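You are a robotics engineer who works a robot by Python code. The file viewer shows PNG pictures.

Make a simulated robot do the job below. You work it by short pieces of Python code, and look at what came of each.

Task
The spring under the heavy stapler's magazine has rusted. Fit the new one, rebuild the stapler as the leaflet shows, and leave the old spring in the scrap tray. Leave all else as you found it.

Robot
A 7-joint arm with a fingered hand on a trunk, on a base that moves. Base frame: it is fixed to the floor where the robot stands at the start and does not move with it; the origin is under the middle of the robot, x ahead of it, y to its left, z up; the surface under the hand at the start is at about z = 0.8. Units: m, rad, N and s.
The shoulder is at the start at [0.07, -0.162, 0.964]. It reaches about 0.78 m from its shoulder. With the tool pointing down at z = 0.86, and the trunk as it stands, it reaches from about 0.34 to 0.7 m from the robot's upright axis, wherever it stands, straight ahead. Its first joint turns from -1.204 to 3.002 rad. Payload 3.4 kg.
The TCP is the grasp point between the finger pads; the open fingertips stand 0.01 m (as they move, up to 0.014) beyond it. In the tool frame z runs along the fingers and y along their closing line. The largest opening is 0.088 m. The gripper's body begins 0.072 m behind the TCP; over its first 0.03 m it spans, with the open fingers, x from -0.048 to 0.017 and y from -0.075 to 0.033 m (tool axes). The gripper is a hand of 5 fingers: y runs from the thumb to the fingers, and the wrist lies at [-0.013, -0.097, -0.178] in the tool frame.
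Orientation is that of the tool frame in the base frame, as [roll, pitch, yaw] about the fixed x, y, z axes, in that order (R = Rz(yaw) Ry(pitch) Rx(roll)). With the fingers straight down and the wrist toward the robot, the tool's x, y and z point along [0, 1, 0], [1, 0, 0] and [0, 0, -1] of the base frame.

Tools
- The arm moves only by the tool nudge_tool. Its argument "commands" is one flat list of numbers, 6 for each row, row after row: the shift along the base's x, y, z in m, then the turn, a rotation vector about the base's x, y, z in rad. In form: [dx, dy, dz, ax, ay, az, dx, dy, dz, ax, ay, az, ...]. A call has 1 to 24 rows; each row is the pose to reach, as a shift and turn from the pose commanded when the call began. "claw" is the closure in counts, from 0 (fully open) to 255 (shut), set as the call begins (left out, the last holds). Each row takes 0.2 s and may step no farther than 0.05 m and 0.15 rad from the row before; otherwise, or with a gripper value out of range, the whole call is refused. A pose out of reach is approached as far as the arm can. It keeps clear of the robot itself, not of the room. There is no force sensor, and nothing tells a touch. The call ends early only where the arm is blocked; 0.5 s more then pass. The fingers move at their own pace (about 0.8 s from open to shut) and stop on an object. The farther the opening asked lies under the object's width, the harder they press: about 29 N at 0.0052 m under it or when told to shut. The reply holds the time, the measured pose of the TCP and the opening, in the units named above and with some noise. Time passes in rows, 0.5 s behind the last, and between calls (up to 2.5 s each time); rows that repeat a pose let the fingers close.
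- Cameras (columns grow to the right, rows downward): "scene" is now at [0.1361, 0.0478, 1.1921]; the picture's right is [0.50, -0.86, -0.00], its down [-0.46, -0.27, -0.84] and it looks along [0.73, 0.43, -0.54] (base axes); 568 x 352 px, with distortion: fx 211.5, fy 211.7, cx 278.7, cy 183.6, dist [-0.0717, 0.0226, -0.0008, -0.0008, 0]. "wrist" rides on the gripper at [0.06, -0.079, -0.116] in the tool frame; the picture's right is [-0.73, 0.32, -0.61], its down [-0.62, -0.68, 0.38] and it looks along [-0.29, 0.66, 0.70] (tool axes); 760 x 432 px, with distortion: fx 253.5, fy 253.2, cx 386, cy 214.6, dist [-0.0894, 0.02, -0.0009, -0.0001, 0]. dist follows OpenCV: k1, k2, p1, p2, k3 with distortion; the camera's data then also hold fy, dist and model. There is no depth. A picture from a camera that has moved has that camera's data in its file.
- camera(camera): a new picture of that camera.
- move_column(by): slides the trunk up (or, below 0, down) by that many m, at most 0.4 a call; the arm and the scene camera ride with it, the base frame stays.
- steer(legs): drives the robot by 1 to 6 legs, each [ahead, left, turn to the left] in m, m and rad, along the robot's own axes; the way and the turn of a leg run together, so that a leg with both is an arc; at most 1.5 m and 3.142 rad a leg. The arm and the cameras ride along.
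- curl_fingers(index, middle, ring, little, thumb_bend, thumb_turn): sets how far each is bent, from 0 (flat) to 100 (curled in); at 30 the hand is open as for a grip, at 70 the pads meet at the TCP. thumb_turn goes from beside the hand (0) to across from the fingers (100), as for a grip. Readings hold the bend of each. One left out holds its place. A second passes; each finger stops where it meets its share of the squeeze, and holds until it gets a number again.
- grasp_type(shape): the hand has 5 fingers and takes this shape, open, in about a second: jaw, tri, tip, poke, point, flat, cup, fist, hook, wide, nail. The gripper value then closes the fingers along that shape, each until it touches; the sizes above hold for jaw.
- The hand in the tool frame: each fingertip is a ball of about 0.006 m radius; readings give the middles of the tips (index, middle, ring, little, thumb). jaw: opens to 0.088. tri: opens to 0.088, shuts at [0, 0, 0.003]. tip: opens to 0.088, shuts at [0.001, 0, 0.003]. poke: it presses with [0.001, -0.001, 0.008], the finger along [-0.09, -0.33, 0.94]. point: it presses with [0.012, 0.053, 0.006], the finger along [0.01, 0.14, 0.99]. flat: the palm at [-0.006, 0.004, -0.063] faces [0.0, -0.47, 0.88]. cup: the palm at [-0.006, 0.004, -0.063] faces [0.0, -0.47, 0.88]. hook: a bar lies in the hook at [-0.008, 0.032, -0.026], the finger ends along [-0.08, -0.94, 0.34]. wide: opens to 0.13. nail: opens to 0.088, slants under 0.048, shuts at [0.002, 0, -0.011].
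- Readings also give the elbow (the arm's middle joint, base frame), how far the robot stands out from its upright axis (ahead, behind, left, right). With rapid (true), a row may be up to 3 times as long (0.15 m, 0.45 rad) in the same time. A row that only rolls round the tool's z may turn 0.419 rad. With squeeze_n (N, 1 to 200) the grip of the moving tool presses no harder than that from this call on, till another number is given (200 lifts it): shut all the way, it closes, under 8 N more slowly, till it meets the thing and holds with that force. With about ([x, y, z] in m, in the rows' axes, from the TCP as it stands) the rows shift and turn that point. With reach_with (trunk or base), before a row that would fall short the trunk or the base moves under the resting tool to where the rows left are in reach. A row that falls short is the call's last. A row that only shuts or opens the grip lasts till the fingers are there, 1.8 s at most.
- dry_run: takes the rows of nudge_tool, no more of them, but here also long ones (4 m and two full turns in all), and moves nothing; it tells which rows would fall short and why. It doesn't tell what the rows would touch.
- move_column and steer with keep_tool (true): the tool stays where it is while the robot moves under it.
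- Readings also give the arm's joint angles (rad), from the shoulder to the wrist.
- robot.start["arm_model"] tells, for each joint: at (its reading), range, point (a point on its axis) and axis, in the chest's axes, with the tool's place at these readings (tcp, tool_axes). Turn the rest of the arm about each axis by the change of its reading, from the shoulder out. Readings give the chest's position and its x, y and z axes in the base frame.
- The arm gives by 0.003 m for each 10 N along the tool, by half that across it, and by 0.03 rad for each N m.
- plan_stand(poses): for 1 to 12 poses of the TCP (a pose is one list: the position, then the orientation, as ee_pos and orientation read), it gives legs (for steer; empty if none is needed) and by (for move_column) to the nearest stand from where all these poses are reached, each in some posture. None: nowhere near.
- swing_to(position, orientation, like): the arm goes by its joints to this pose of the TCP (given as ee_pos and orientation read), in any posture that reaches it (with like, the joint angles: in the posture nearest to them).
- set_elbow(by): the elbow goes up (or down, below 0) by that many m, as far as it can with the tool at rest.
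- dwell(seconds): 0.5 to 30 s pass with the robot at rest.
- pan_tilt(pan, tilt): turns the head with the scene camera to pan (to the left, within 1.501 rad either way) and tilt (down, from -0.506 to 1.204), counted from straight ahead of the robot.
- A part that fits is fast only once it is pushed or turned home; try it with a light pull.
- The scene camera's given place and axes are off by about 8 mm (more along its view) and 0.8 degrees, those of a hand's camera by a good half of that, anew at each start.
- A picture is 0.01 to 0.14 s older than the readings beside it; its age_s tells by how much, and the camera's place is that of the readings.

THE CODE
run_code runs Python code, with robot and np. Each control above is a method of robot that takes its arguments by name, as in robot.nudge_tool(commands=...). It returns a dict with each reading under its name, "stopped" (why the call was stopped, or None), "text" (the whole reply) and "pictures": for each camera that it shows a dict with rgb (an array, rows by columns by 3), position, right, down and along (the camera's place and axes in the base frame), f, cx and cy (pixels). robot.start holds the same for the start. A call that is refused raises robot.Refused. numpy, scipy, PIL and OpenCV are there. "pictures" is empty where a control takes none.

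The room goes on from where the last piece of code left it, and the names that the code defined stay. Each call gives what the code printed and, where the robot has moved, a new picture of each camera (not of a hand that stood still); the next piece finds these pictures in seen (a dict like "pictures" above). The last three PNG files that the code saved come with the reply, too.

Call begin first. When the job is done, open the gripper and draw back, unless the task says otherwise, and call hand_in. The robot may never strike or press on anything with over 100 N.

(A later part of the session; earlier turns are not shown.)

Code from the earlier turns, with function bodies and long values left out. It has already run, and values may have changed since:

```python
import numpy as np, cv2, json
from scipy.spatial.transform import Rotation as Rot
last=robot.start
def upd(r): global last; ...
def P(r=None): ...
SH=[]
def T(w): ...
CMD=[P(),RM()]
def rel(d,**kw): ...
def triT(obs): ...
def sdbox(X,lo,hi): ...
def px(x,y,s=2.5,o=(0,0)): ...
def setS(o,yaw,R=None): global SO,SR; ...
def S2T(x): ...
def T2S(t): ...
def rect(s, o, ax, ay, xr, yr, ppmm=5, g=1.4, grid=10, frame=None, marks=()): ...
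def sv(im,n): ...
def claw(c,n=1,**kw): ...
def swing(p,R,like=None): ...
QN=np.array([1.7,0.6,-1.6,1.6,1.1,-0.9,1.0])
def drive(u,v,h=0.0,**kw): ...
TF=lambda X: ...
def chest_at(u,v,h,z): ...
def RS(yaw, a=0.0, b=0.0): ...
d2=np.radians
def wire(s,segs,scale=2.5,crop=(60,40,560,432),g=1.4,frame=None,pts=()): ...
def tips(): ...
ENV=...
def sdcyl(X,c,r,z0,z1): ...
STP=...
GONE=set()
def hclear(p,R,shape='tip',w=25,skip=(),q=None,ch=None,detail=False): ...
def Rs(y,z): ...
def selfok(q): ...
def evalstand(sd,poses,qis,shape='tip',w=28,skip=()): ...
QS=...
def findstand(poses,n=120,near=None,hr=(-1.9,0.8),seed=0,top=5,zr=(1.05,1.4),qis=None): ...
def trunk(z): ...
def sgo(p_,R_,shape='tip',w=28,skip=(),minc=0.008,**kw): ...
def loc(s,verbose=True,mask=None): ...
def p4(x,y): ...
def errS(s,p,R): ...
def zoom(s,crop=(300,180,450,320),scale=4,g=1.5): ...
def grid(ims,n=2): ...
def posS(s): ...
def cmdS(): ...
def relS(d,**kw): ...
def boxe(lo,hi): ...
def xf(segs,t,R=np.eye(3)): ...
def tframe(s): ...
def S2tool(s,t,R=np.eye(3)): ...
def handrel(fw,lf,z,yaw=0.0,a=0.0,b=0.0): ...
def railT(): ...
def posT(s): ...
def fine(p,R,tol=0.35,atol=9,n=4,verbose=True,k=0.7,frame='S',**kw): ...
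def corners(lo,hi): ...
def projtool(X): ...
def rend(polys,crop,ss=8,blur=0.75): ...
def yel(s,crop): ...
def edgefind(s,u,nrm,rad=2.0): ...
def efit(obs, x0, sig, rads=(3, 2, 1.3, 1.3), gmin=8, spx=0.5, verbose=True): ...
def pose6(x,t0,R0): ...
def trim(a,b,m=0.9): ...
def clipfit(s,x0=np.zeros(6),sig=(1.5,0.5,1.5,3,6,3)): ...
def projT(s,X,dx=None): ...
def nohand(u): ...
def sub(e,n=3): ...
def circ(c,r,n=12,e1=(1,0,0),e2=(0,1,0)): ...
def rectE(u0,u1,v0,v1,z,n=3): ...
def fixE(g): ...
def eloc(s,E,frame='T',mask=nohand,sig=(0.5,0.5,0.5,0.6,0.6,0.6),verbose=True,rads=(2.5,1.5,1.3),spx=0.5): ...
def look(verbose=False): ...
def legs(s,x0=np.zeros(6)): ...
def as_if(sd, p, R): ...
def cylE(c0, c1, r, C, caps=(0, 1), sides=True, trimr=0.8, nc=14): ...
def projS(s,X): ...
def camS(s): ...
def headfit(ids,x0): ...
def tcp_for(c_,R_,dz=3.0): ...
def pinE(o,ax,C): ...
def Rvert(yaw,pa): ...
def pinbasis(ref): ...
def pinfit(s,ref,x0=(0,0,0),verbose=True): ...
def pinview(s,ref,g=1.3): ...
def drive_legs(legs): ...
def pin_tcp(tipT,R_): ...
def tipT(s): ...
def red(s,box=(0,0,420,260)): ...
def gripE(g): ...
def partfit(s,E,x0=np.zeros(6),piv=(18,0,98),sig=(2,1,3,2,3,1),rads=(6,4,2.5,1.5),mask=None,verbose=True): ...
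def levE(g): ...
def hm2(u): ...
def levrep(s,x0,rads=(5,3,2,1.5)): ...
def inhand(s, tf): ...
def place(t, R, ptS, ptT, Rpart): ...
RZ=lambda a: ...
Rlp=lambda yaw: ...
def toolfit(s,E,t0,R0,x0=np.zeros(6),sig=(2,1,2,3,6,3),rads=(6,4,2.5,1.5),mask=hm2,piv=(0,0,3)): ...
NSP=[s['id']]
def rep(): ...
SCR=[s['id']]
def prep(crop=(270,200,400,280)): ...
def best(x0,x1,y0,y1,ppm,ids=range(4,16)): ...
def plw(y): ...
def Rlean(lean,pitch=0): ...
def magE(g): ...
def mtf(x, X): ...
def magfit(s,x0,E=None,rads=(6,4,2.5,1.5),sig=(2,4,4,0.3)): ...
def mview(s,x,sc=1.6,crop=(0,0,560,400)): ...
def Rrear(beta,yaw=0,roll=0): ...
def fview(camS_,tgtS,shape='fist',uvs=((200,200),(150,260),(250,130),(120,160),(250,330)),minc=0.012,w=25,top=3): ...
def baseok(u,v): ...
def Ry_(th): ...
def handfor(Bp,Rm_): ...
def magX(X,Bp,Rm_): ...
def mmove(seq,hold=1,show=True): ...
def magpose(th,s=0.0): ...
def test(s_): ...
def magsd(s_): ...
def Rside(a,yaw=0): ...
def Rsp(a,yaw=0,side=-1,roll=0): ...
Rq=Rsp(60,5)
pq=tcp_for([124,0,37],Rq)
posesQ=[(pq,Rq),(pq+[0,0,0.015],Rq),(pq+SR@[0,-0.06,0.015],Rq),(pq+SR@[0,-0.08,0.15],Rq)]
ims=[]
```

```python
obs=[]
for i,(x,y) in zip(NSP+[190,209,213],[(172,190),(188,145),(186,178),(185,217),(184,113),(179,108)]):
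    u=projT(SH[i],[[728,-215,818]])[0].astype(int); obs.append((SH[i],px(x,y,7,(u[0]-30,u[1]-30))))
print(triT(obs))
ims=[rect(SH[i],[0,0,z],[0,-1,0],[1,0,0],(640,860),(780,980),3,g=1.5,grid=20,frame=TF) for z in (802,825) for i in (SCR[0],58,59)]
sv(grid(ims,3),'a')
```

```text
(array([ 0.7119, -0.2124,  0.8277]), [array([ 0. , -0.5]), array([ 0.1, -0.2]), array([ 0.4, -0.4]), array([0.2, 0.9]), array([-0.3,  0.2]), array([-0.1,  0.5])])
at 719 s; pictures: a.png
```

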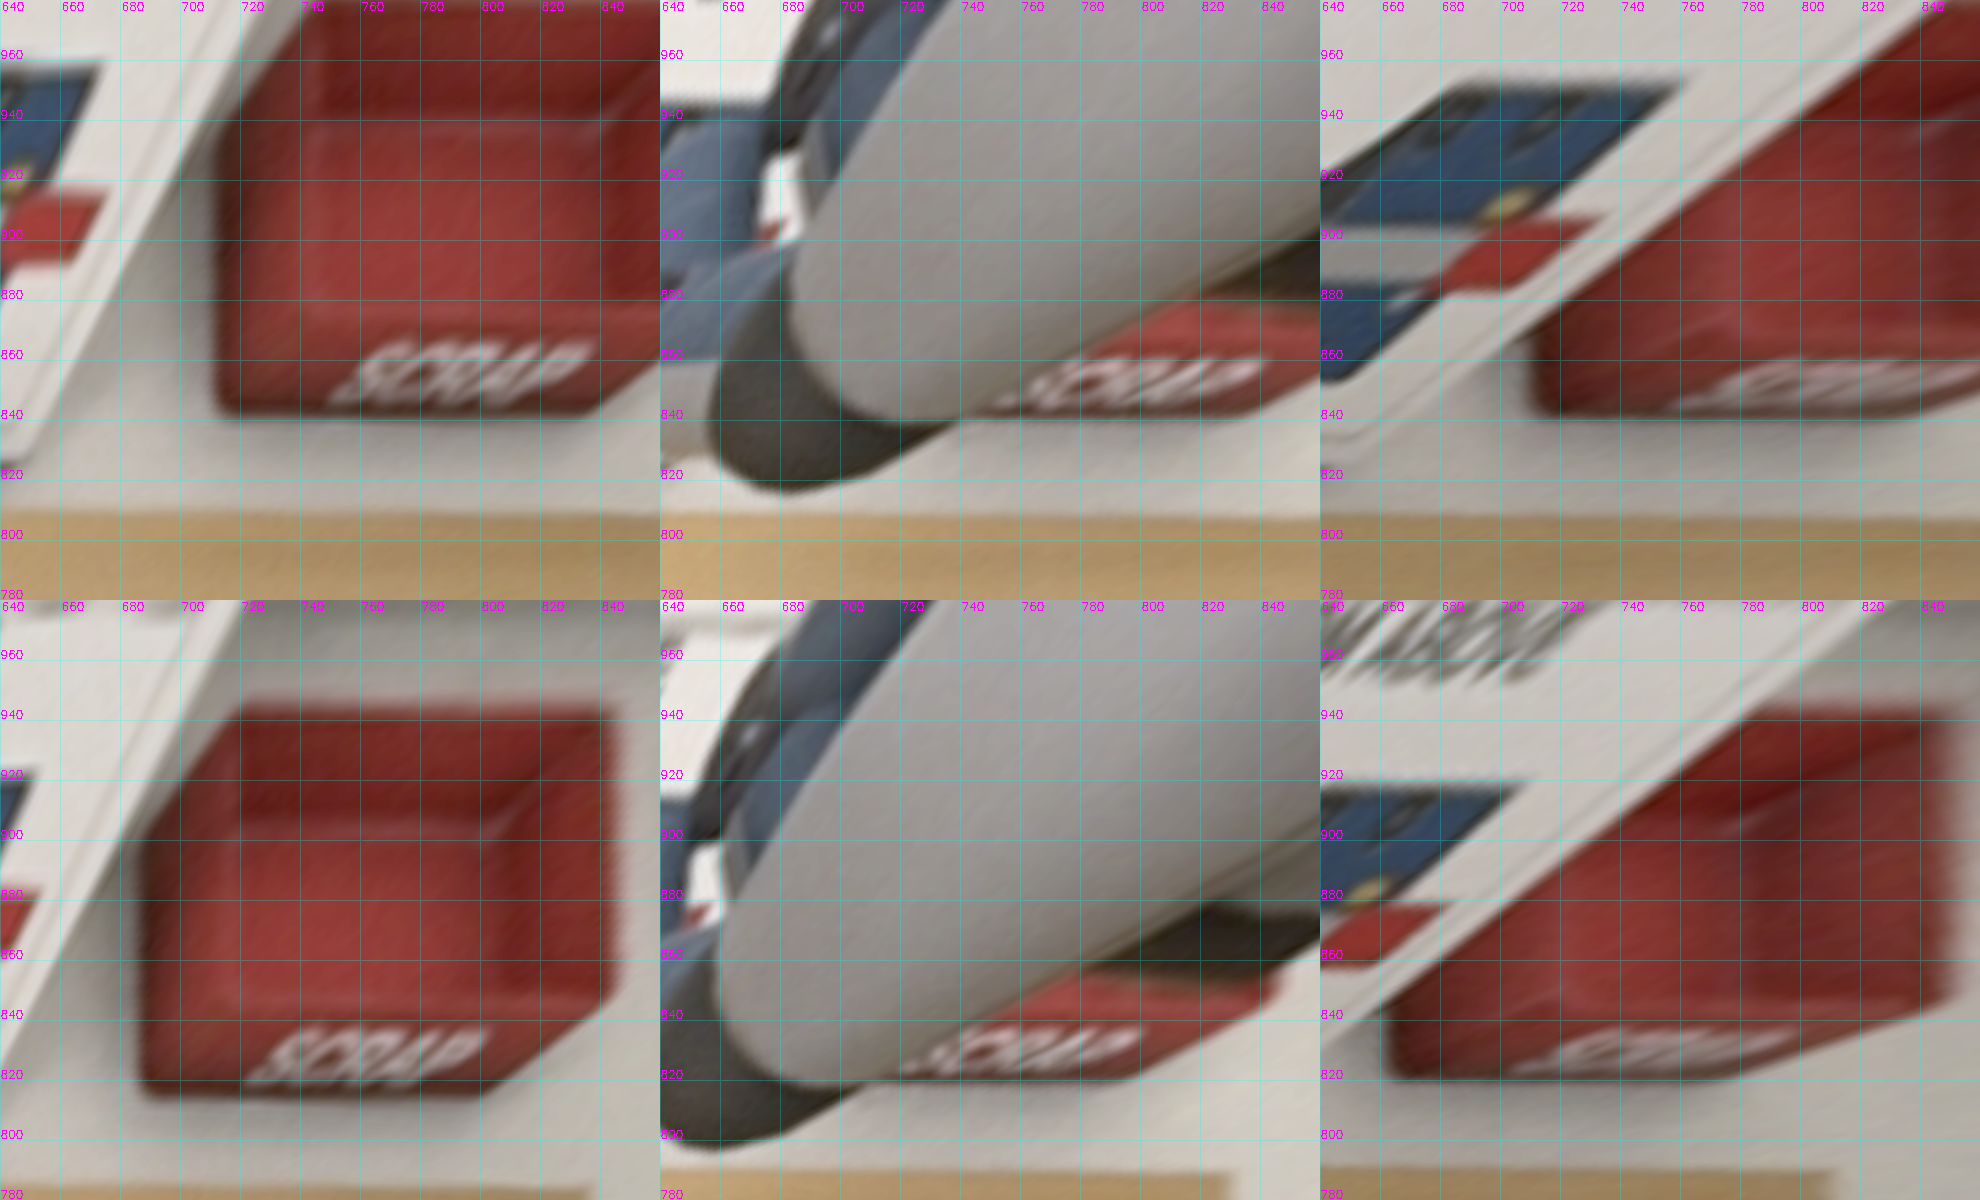

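```python
NS=np.array([711.9,-212.4,806.0])
ENV['nspring']=([0.704,-0.220,0.8],[0.720,-0.204,0.830])
for k,b in dict(trayF=([0.841,-0.841,0.8],[0.846,-0.712,0.829]),trayB=([0.935,-0.841,0.8],[0.941,-0.712,0.829]),trayL=([0.841,-0.717,0.8],[0.941,-0.712,0.829]),trayR=([0.841,-0.842,0.8],[0.941,-0.836,0.829])).items(): ENV[k]=b
qq=np.array([1.0,0.5,-1.5,1.2,0.4,-0.2,1.9])
for sd in [(0.12,0.25,0,1.22),(0.12,0.15,0,1.2),(0.10,0.15,0,1.15),(0.08,0.1,0.1,1.15),(0.1,0.05,0.1,1.15),(0.1,0.2,-0.1,1.15)]:
    m,qs=evalstand(sd,posesQ,[qq]); print(sd,round(m,2),qs[0].round(2),qs[-1].round(2),hclear(pq,Rq,'tip',21,skip=('spring','guide','plR','mag','plugs','base','plL','nuts','table'),q=qs[0],ch=chest_at(*sd)))
```

```text
(0.12, 0.25, 0, 1.22) 0.45 [ 0.67  0.66 -1.23  1.4   0.22 -0.07  1.96] [ 1.13  1.1  -1.54  1.86  0.52 -0.16  2.02] (np.float64(0.13923665557855514), 'panel')
(0.12, 0.15, 0, 1.2) 0.45 [ 0.66  0.45 -1.16  1.44  0.15 -0.32  1.93] [ 0.94  0.85 -1.23  1.96  0.48 -0.54  1.97] (np.float64(0.11531839281218133), 'lever')
(0.1, 0.15, 0, 1.15) 0.45 [ 0.81  0.49 -1.23  1.52  0.26 -0.4   1.96] [ 1.14  0.85 -1.31  1.94  0.65 -0.57  1.95] (np.float64(0.10250006842378385), 'lever')
(0.08, 0.1, 0.1, 1.15) 0.45 [ 0.78  0.44 -1.15  1.44  0.21 -0.44  1.97] [ 1.05  0.8  -1.18  1.91  0.58 -0.68  1.96] (np.float64(0.09559055217318506), 'lever')
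(0.1, 0.05, 0.1, 1.15) 0.45 [ 0.72  0.3  -1.09  1.45  0.12 -0.55  1.95] [ 0.94  0.64 -1.05  1.96  0.47 -0.87  1.95] (np.float64(0.07989666775284472), 'lever')
(0.1, 0.2, -0.1, 1.15) 0.45 [ 0.92  0.5  -1.38  1.46  0.36 -0.27  1.95] [ 1.37  0.85 -1.59  1.85  0.76 -0.36  1.94] (np.float64(0.12161648767486564), 'lever')
at 719 s; pictures: none, as the robot has not moved
```

```python
SDQ=(0.10,0.20,0.0,1.18)
drive(-0.01,0.61,0.1)
pQH=pq+SR@[0,-0.10,0.22]
m,qs=evalstand(SDQ,posesQ+[(pQH,Rq)],[qq]); print(m,qs[-1].round(2))
p,R=as_if(SDQ,pQH,Rq); print(T(P()),p)
swing(p,R,like=qs[-1]); claw(190)
drive(-0.01,0.61,0.0); drive(*SDQ[:3]); upd(robot.pan_tilt(pan=0.1,tilt=0.72))
sgo(pq+SR@[0,-0.08,0.10],Rq,w=23); s=look(); print(s['n']); tips()
sgo(pq+SR@[0,-0.05,0.025],Rq,w=23); s=look(); print(s['n'])
def cylw(c,r,z0,z1): 
    a_=np.linspace(0,2*np.pi,21); return [[(c[0]+r*np.cos(t),c[1]+r*np.sin(t),z) for t in a_] for z in (z0,z1)]
sv(wire(s,cylw((124,0),7.7,19,42.2)+plw(-14.6),4,(220,150,500,380),g=1.8),'a')
```

```text
base [-0.012  0.607  0.102] stopped None tcp [0.4751 0.5898 1.0321]
0.45 [ 1.46  1.07 -1.59  1.96  0.93 -0.38  1.84]
[0.4751 0.5898 1.0321] [0.5432 0.5731 1.0585]
swung [0.5428 0.5737 1.0577] [-0.4055  0.6413 -0.8   ] [1.442, 1.061, -1.566, 1.972, 0.915, -0.401, 1.843] elbow [0.269  0.2168 1.1576]
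base [-0.006  0.607 -0.005] stopped None tcp [0.5393 0.5199 1.0587]
base [ 0.093  0.203 -0.009] stopped None tcp [0.6452 0.1164 1.059 ]
at T [0.6519 0.1276 0.9396] err mm(T) [-1.9 -1.2  1.1] ang [ 0.    -0.003 -0.001] w 0.0212 q [1.018, 0.932, -1.395, 1.791, 0.536, -0.278, 1.943]
53
w 0.0212 tips [[0.4, 16.0, 4.4], [-7.1, -2.9, -39.3], [-21.0, -6.3, -46.4], [-30.7, -7.1, -52.3], [-0.1, -17.9, 2.6]]
at T [0.6624 0.1584 0.8623] err mm(T) [ 0.9  0.5 -1.2] ang [ 0.001 -0.001 -0.002] w 0.0212 q [0.808, 0.749, -1.283, 1.58, 0.382, -0.209, 1.915]
37
at 736 s; pictures: scene, wrist, a.png
```

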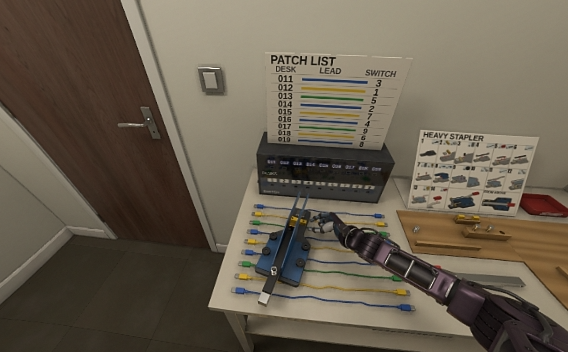

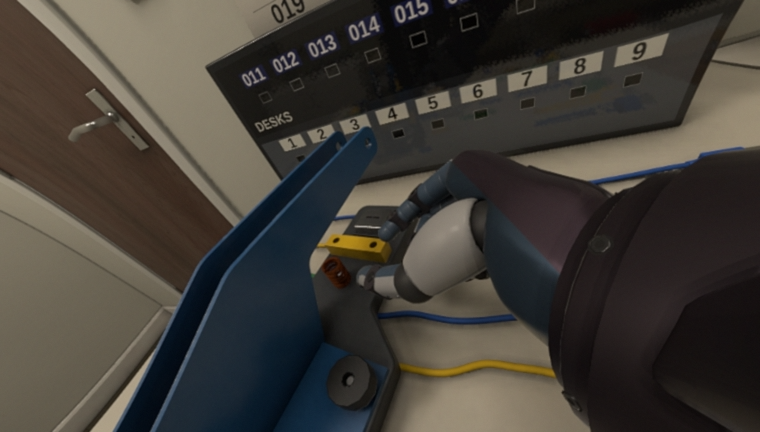

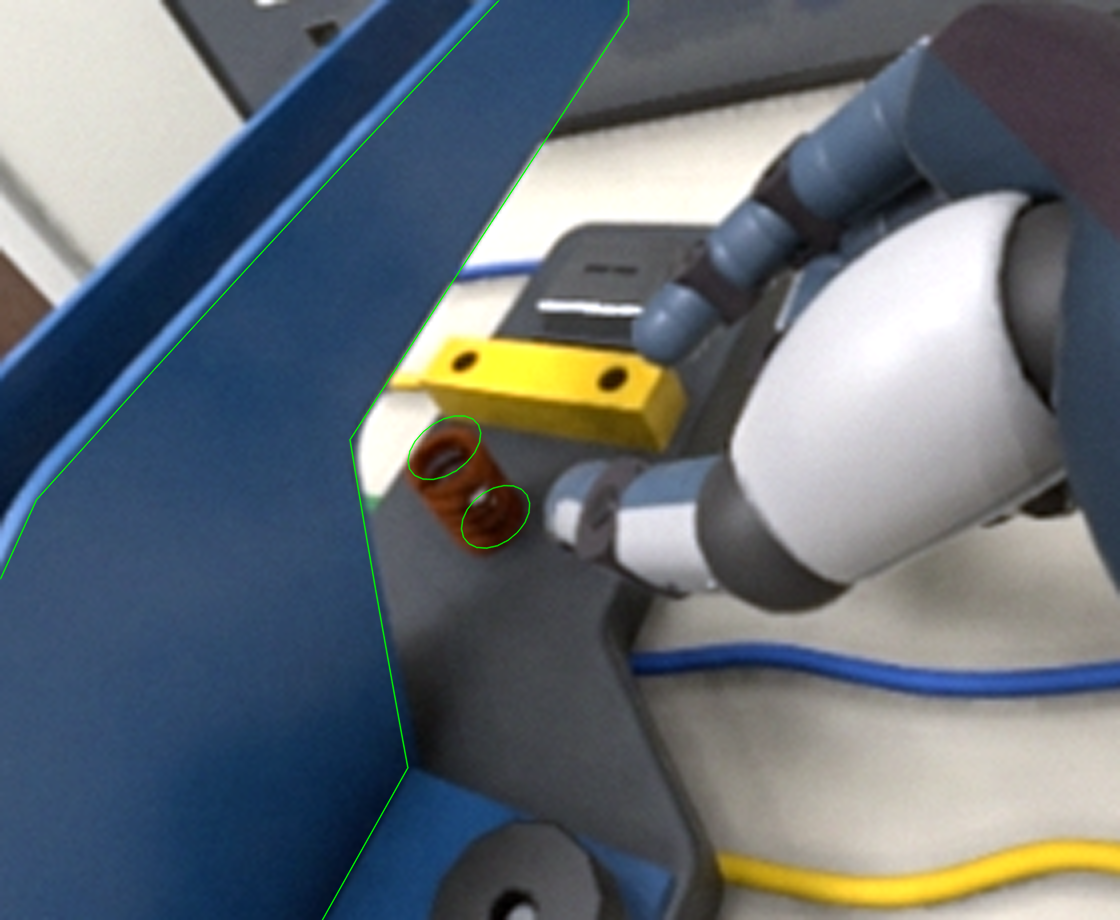

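```python
OSI=[s['id']]
for d in [(8,-45,8),(-4,-34,5),(0,-20,2)]:
    sgo(pq+SR@np.array(d)/1000,Rq,w=22,minc=0.0,hold=1,quiet=True); s=look(); OSI.append(s['id']); print(s['id'],s['n'],errS(s,T(CMD[0]),Rq)[0].round(1))
def sprE(g,C): return cylE([g[0]-g[2],g[1]-g[3],20.5],[g[0]+g[2],g[1]+g[3],41],7.5,C,caps=(),trimr=2)
def sprfit(ids,x0=(123.5,0,0,0)):
    return efit([(SH[i],(lambda s:lambda g:projS(s,sprE(g,camS(s)).reshape(-1,3)).reshape(-1,2,2))(SH[i]),None) for i in ids],x0,[1.5,1.0,0.7,0.5],rads=(2.5,2,1.5),gmin=5)
g=sprfit(OSI); ims=[]
for i in OSI:
    u=projS(SH[i],[124,0,31])[0].astype(int); ims.append(wire(SH[i],list(sprE(g,camS(SH[i])))+cylw(g[:2],7.7,19,42.2),7,(u[0]-35,u[1]-35,u[0]+35,u[1]+35),g=2.2))
sv(grid(ims,2),'a')
```

```text
322 30 [ 1.7 -1.5 -0.8]
323 27 [ 1.1 -2.1  0.2]
324 33 [ 1.3 -1.6 -0.2]
fit [123.23   1.27   0.13  -0.04] sd [0.35 0.53 0.31 0.43] n 86 med 0.17
at 738 s; pictures: scene, wrist, a.png
```

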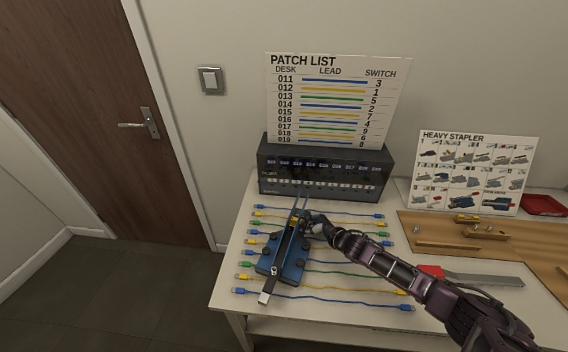

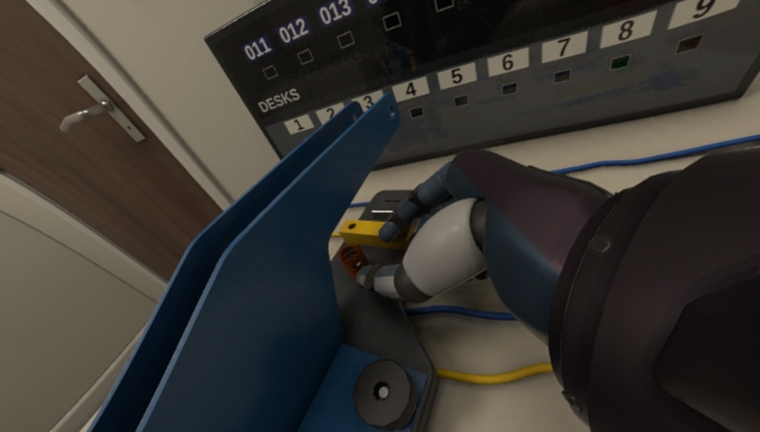

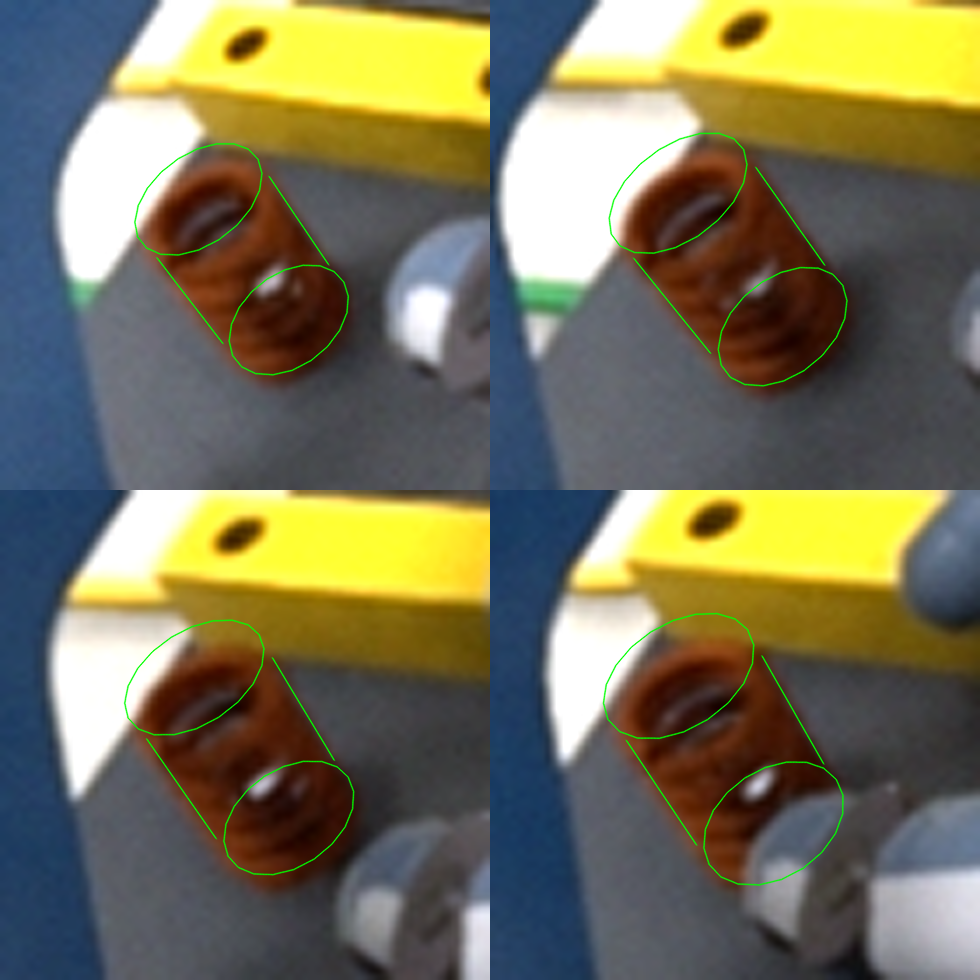

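```python
OS=np.array([122.9,-0.2,37.0]); pq=tcp_for(OS,Rq)
s=fine(pq+SR@[0,-0.014,0.001],Rq,n=2); s=fine(pq+SR@[0,-0.006,0],Rq,n=1); s=fine(pq,Rq,n=3); tips(); SP={'pre':s}
print('tips S',T2S(tframe(s)(np.array(last['fingertips'])[[0,4]]*1000)).round(1))
claw(255,3,squeeze_n=12); tips(); s=look(); SP['g0']=s
print('tips S',T2S(tframe(s)(np.array(last['fingertips'])[[0,4]]*1000)).round(1))
sv(np.hstack([wire(x,cylw(OS,7.7,19,42.2),6,(320,195,440,310),g=2) for x in (SP['pre'],s)]),'a')
```

```text
fine 325 n 28 errS [ 2.19 -0.98 -0.07] [ 1.1 -2.8 -0.6]
 fine 326 n 31 errS [ 0.18 -0.85  0.54] [-0.2 -1.  -1.8]
 fine 327 n 28 errS [-0.41 -0.15  0.1 ] [ 1.5 -1.6 -2.3]
 fine 328 n 28 errS [-0.49  0.03 -0.12] [ 1.3 -1.9 -2.1]
 fine 329 n 34 errS [-0.54 -0.26 -0.03] [ 1.2 -2.  -1.8]
 fine 330 n 30 errS [-0.01 -0.36  0.66] [ 0.7 -2.1 -1.5]
w 0.0212 tips [[0.4, 16.0, 4.4], [-7.1, -2.9, -39.3], [-21.0, -6.3, -46.4], [-30.7, -7.1, -52.3], [-0.1, -17.9, 2.6]]
tips S [[138.7   2.2  37.3]
 [105.1  -2.5  37.7]]
w 0.0104 tips [[2.2, 9.8, 3.4], [-6.8, -3.2, -45.8], [-20.7, -6.2, -51.0], [-30.2, -6.1, -56.0], [-0.4, -11.9, 2.2]]
tips S [[132.4   1.9  39.3]
 [111.   -2.3  37.6]]
at 744 s; pictures: scene, wrist, a.png
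```

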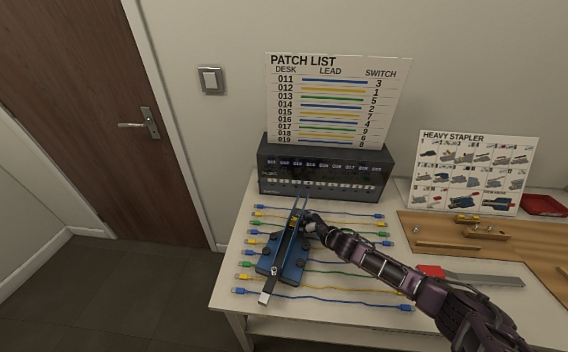

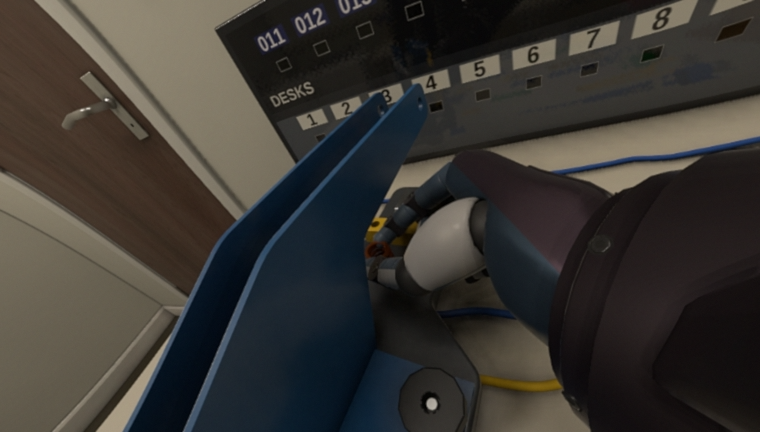

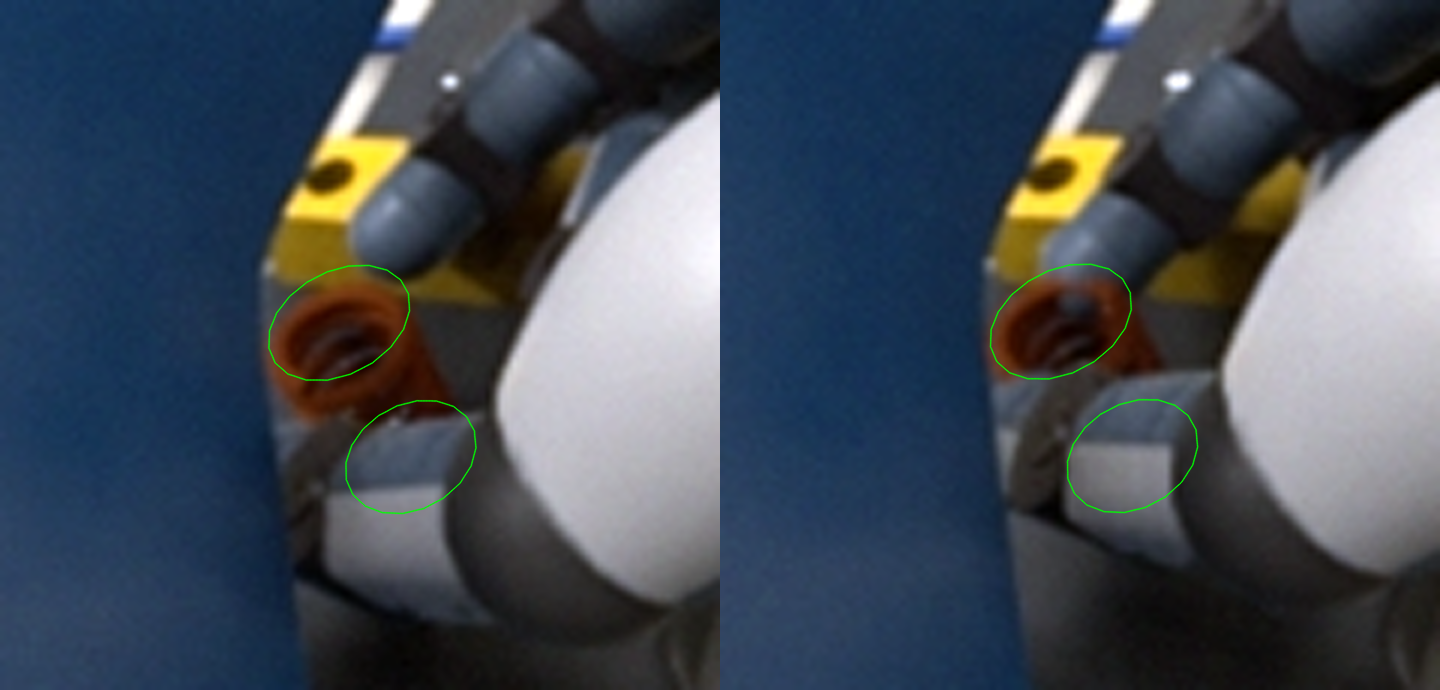

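```python
ims=[]
for dz in (3,4,4,3.5):
    relS([0,0,dz],step=0.002,hold=1,quiet=True); s=look(); print(s['id'],posS(s).round(1),cmdS().round(1),(np.array(last['fingertips'])[[0,4]]*1000).round(1).tolist())
    ims.append(wire(s,cylw(OS,7.7,19,42.2)[:1],4,(320,195,440,310),g=2))
sv(grid(ims,4),'a')
```

```text
332 [123.2  -3.1  41.8] [123.1  -2.8  41.5] [[0.6, 10.2, 2.5], [1.3, -11.4, 1.5]]
333 [122.8  -4.2  45. ] [123.1  -2.8  45.5] [[0.6, 10.2, 2.5], [1.3, -11.4, 1.5]]
334 [122.9  -4.1  49.2] [123.1  -2.8  49.5] [[0.6, 10.2, 2.5], [1.3, -11.4, 1.5]]
335 [122.7  -4.   52.9] [123.1  -2.8  53. ] [[0.6, 10.2, 2.5], [1.3, -11.4, 1.5]]
at 747 s; pictures: scene, wrist, a.png
```

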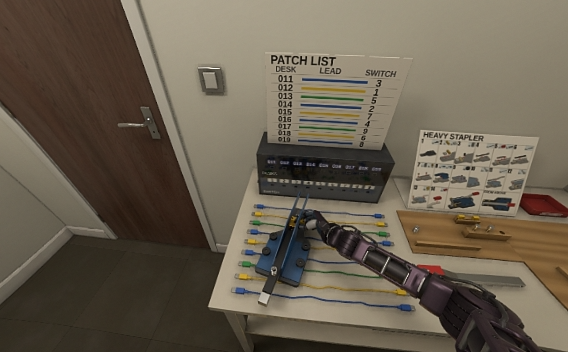

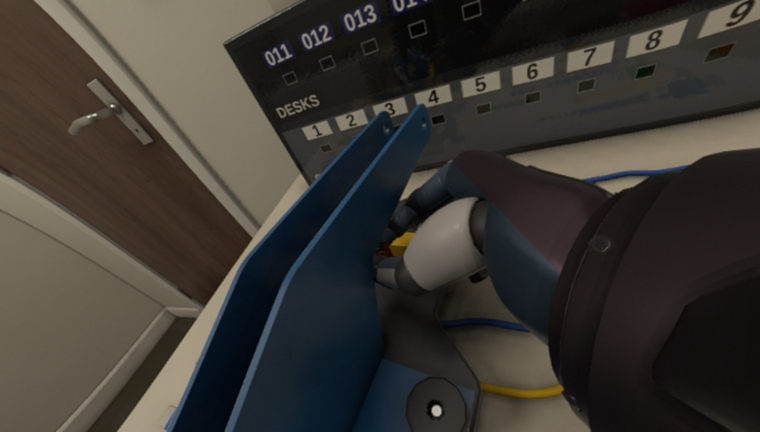

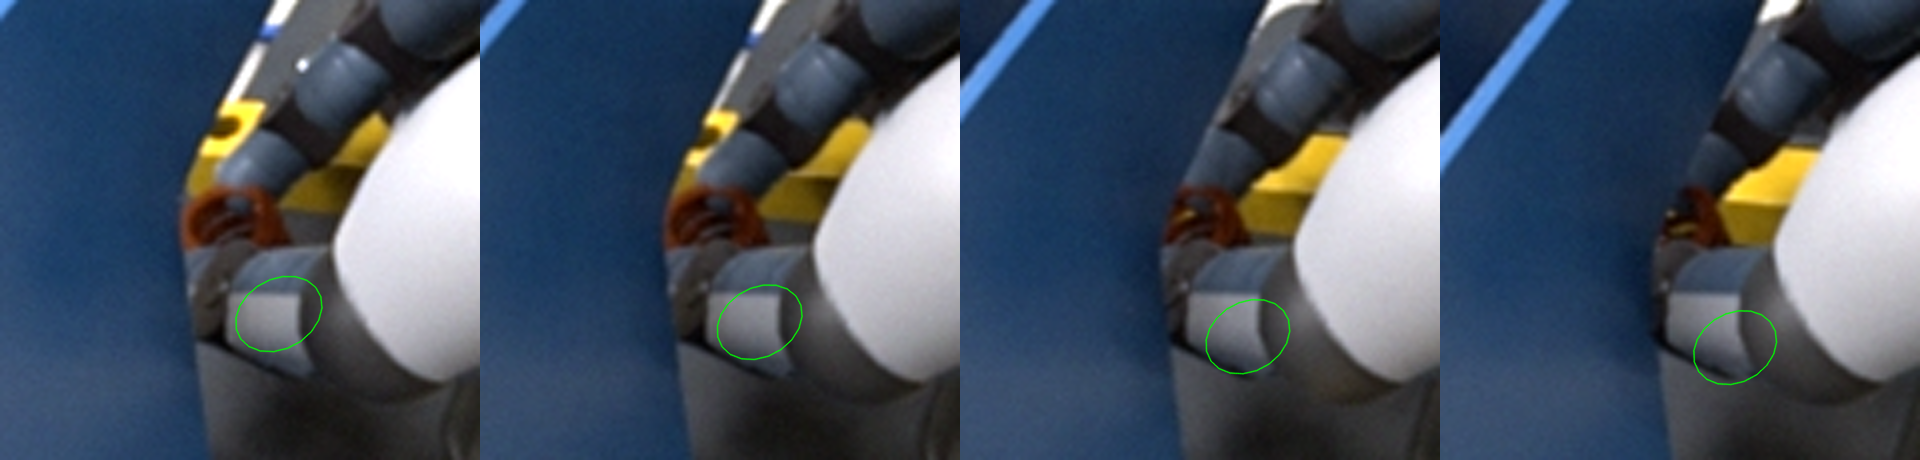

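```python
SP['up']=s; ims=[]; PGI=[]
for d in [(0,-5,0.5),(0,-15,0.5),(0,-15,0),(10,-10,0),(15,-5,5),(-30,-10,0),(0,-15,-5)]:
    tgt=T(CMD[0])+SR@np.array(d)/1000; sgo(tgt,Rq,w=11,minc=-0.002,skip=('spring',),step=0.005,hold=1,quiet=True); s=look(); print(s['id'],s['n'],posS(s).round(1),last['grip_width'])
    if len(ims)>=1: PGI.append(s['id'])
    u=projS(s,[124,0,27])[0].astype(int); ims.append(wire(s,[],7,(u[0]-30,u[1]-30,u[0]+30,u[1]+30),g=2.2,pts=[(123,0,31),(123,0,19)]))
sv(grid(ims,4),'a')
```

```text
336 39 [122.9  -8.8  53.2] 0.0102
337 40 [123.6 -22.6  55. ] 0.0104
338 35 [122.5 -37.8  54.6] 0.0111
339 32 [133.6 -48.1  54.1] 0.011
340 36 [148.7 -53.1  59.6] 0.0097
341 31 [118.8 -62.7  59. ] 0.0097
342 31 [118.  -77.5  53.9] 0.0097
at 755 s; pictures: scene, wrist, a.png
```

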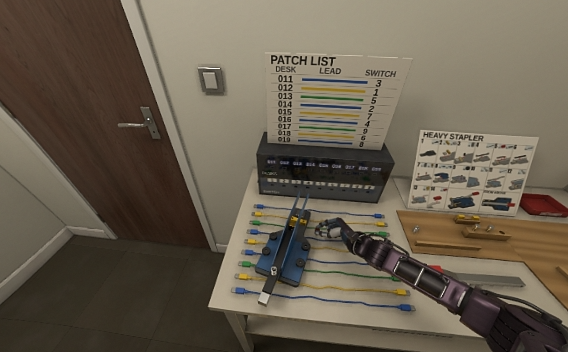

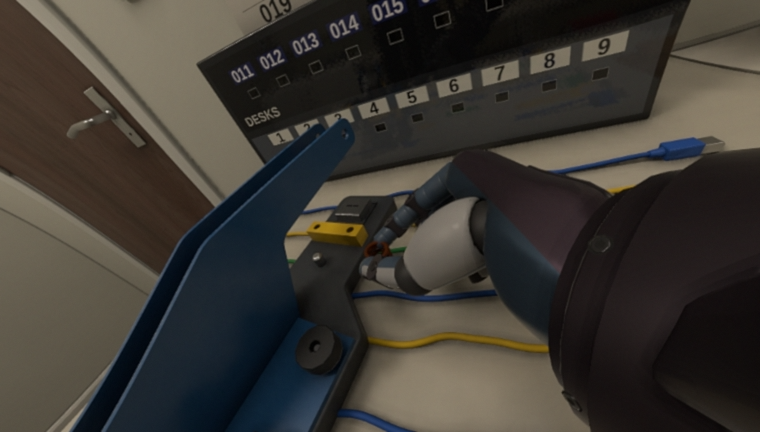

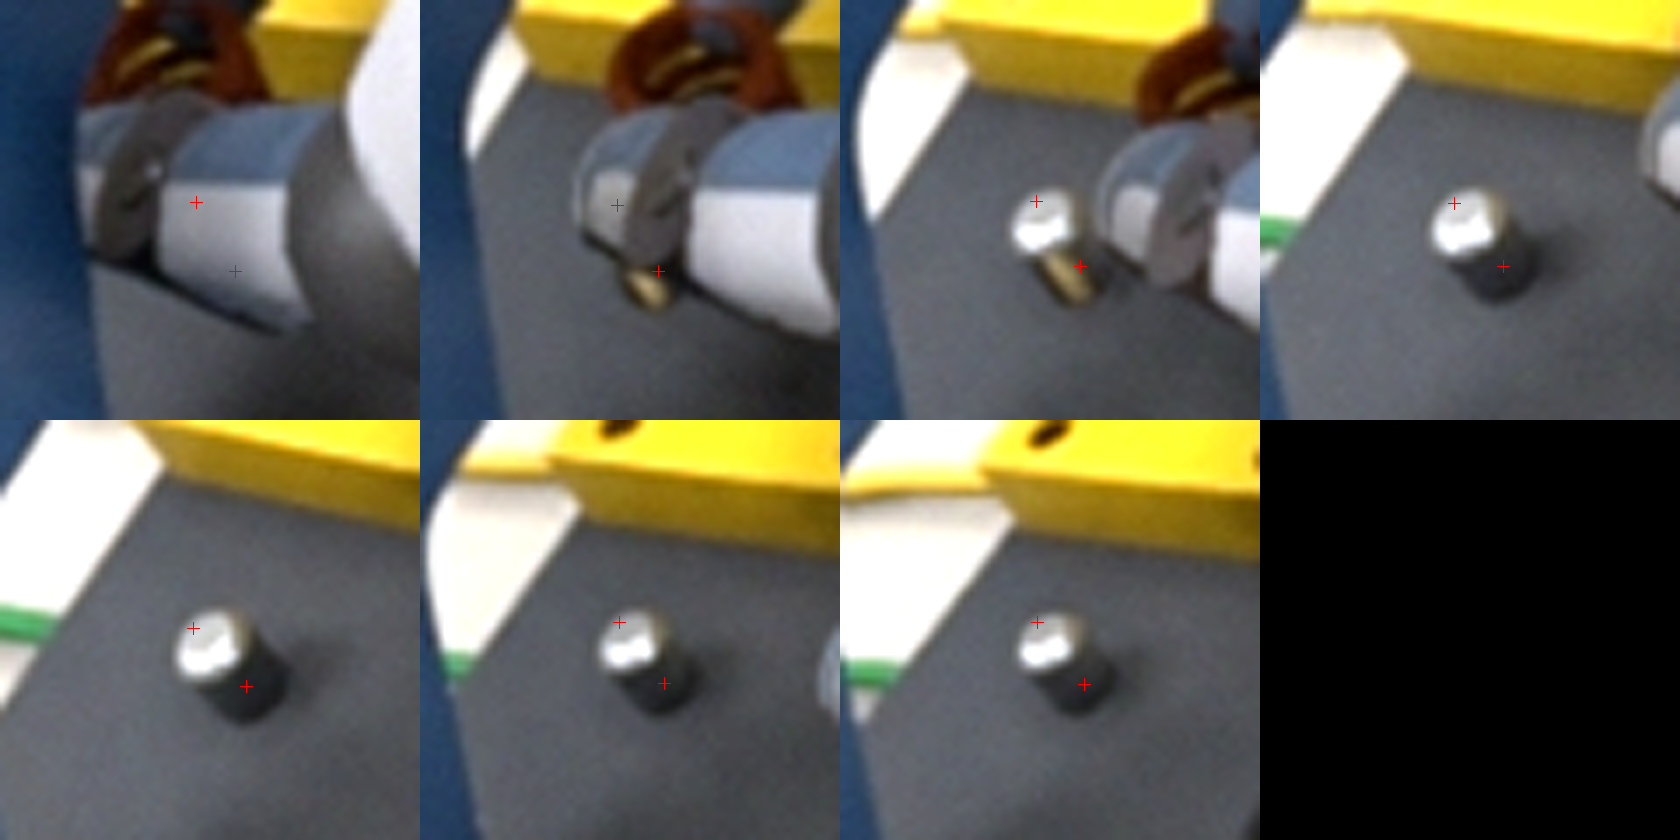

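```python
GONE.add('spring'); STP['peg']=lambda X: sdcyl(X,(123,0),4.6,19,30)
sgo(S2T([110,-120,190]),Rq,w=11); s=look(); tips(); sv(zoom(s,(330,205,430,300),7,2.0),'a')
pt=np.array([0.888,-0.777,0.826]); res=[]
for yaw in (-10,10,30):
  for a in (15,30):
    for b in (0,15):
      R=RS(d2(yaw),d2(a),d2(b)); c=hclear(pt,R,'tip',24)
      for sd in [(0.135,-0.75,0.6,1.15),(0.135,-0.75,0.9,1.15),(0.135,-0.85,0.8,1.1),(0.135,-0.7,0.75,1.1)]:
        m,qs=evalstand(sd,[(pt+[-0.1,0,0.12],R),(pt,R)],[qq,QN]); res.append((m,yaw,a,b,sd,c,qs[-1].round(2) if qs else None))
res.sort(key=lambda x:-x[0])
for r_ in res[:8]: print(r_)
```

```text
at T [0.6286 0.0984 0.989 ] err mm(T) [-1.9  2.1 -1. ] ang [ 0.    -0.002 -0.005] w 0.0097 q [1.206, 1.105, -1.508, 1.967, 0.654, -0.298, 1.953]
w 0.0097 tips [[0.6, 10.2, 2.5], [-7.6, -2.1, -50.6], [-21.0, -4.2, -54.4], [-31.0, -4.7, -60.2], [1.0, -11.5, 1.9]]
(0.45, -10, 15, 0, (0.135, -0.75, 0.9, 1.15), (np.float64(0.00924955028369033), 'trayF'), array([ 0.91,  1.42, -1.38,  1.19,  1.06, -0.55,  1.33]))
(0.45, -10, 15, 15, (0.135, -0.75, 0.9, 1.15), (np.float64(0.004893871411033262), 'trayF'), array([ 0.72,  1.45, -1.3 ,  1.38,  0.31, -0.59,  2.03]))
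(0.45, -10, 15, 15, (0.135, -0.7, 0.75, 1.1), (np.float64(0.004893871411033262), 'trayF'), array([ 0.96,  1.43, -1.36,  1.42,  0.52, -0.61,  1.68]))
(0.45, -10, 30, 0, (0.135, -0.75, 0.6, 1.15), (np.float64(0.0065219548013897), 'trayR'), array([ 1.16,  1.06, -1.58,  1.04,  1.26, -0.37,  1.19]))
(0.45, -10, 30, 0, (0.135, -0.75, 0.9, 1.15), (np.float64(0.0065219548013897), 'trayR'), array([ 0.52,  1.45, -1.07,  1.17,  1.29, -0.25,  1.26]))
(0.45, -10, 30, 0, (0.135, -0.7, 0.75, 1.1), (np.float64(0.0065219548013897), 'trayR'), array([ 0.9 ,  1.43, -1.25,  1.19,  1.47, -0.41,  0.95]))
(0.45, -10, 30, 15, (0.135, -0.75, 0.6, 1.15), (np.float64(0.003570659553533752), 'trayF'), array([ 0.88,  1.09, -1.27,  1.2 ,  0.27, -0.37,  1.9 ]))
(0.45, -10, 30, 15, (0.135, -0.7, 0.75, 1.1), (np.float64(0.003570659553533752), 'trayF'), array([ 0.76,  1.47, -1.25,  1.36,  0.28, -0.27,  2.07]))
at 756 s; pictures: scene, wrist, a.png
```

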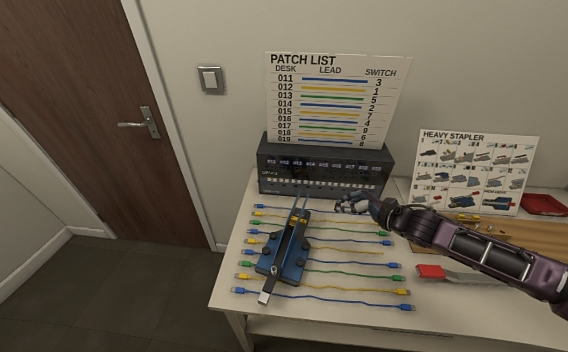

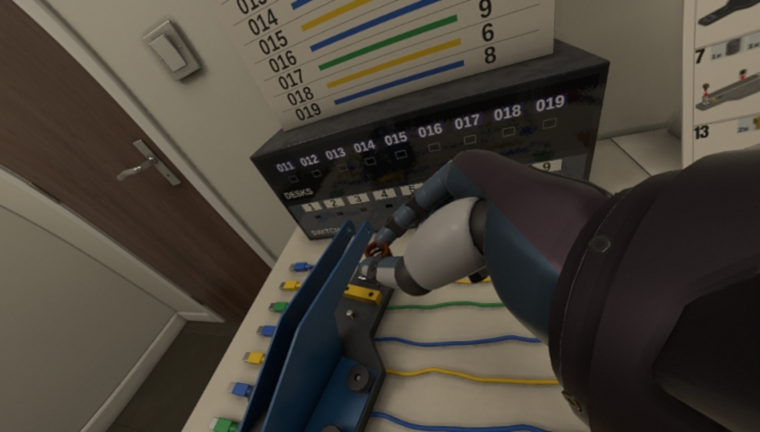

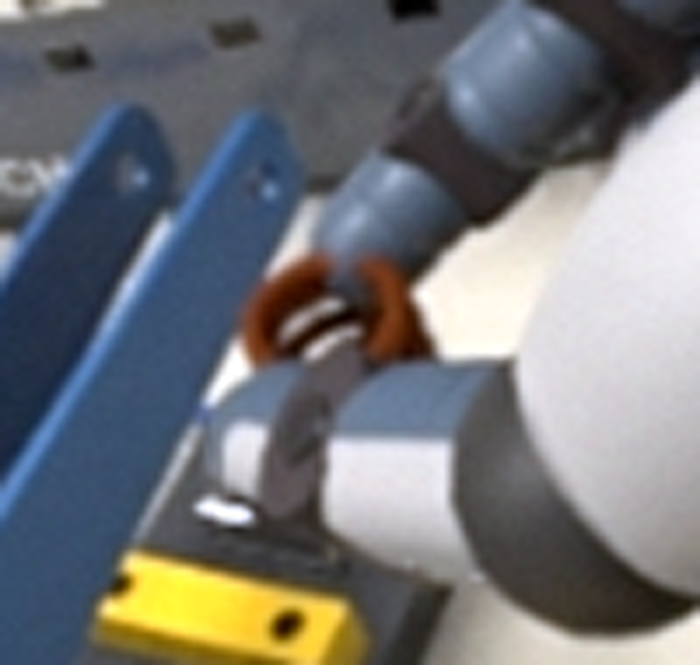

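```python
drive(0.11,-0.75,0.0); drive(0.13,-0.75,0.7)
upd(robot.pan_tilt(pan=-0.6,tilt=0.6))
Rt=RS(d2(-10),d2(20),0); pt=np.array([0.888,-0.770,0.826])
sgo(np.array([0.72,-0.72,0.97]),Rt,w=11); sgo(pt+[0,0,0.07],Rt,w=11,hold=1); s=look(); print(s['n'])
TRW=[[(841,-712,828),(941,-712,828),(941,-841,828),(841,-841,828),(841,-712,828)]]
sv(wire(s,TRW,2.5,(150,100,560,432),frame=TF,pts=[pt*1000-[0,0,21]]),'a')
```

```text
base [ 0.124 -0.746 -0.002] stopped None tcp [ 0.6548 -0.8559  0.9889]
base [ 0.127 -0.755  0.702] stopped None tcp [ 0.602  -0.4894  0.9895]
at T [ 0.7191 -0.7191  0.9693] err mm(T) [-0.9  0.9 -0.7] ang [ 0.001 -0.001  0.005] w 0.0106 q [1.312, 1.452, -1.463, 2.117, 0.771, -1.19, 1.836]
at T [ 0.8895 -0.7697  0.8954] err mm(T) [ 1.5  0.3 -0.6] ang [ 0.001 -0.003  0.008] w 0.0106 q [1.26, 1.192, -1.576, 1.157, 1.117, -0.625, 1.246]
8
at 770 s; pictures: scene, wrist, a.png
```

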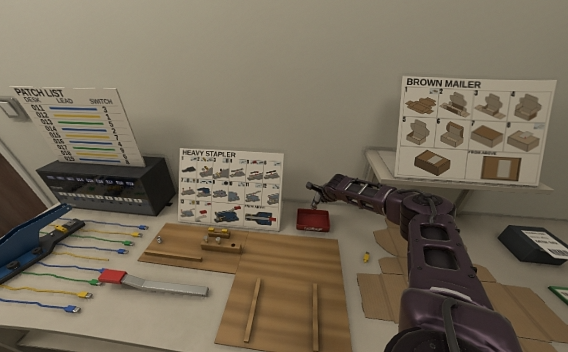

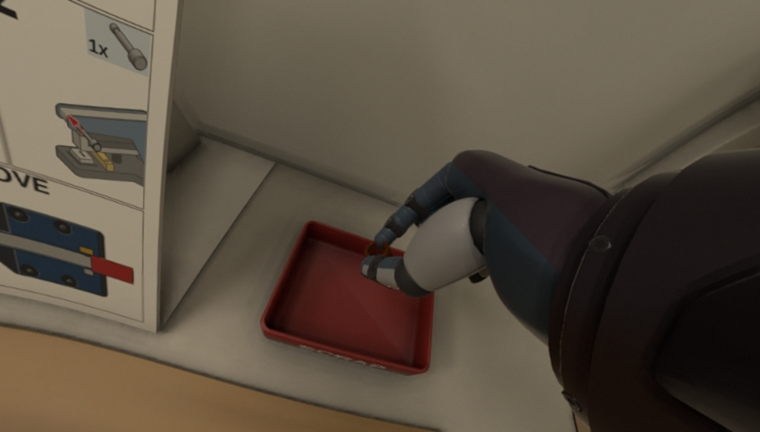

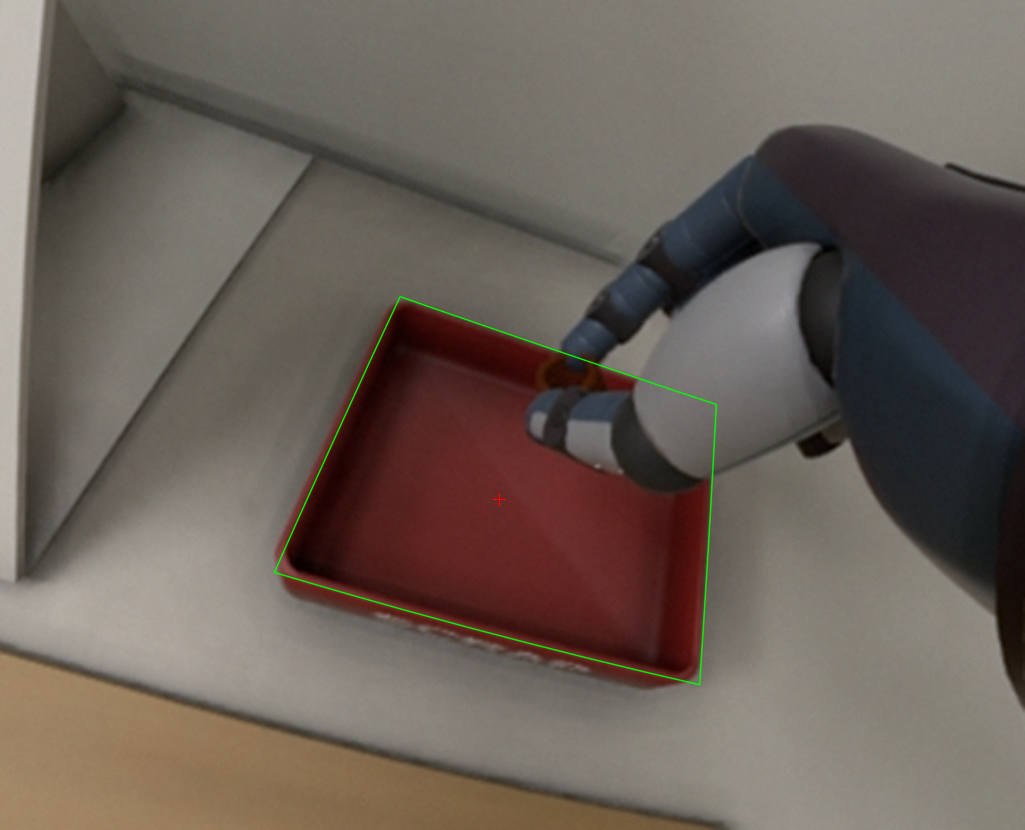

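```python
sgo(pt+[0.003,0,0.003],Rt,w=22,minc=0.003,step=0.012,hold=1)
claw(185,4); rel([0,0,0.06],step=0.02,hold=2); rel([-0.01,-0.03,0.02]); s=look(); SP['tray']=s
sv(zoom(s,(200,170,480,400),4,1.8),'a')
```

```text
at T [ 0.8923 -0.7682  0.8289] err mm(T) [ 1.3  1.8 -0.1] ang [ 0.    -0.004  0.008] w 0.0093 q [1.112, 1.077, -1.576, 0.965, 1.134, -0.459, 1.237]
at T [ 0.891  -0.7706  0.891 ] err mm(T) [ 0.  -0.6  2. ] ang [ 0.002 -0.002  0.007] w 0.0249 q [1.216, 1.185, -1.527, 1.143, 1.107, -0.623, 1.234]
at T [ 0.8792 -0.8006  0.9107] err mm(T) [-1.8 -0.6  1.7] ang [ 0.001 -0.004  0.01 ] w 0.0249 q [1.225, 1.299, -1.51, 1.25, 1.126, -0.646, 1.206]
at 775 s; pictures: scene, wrist, a.png
```

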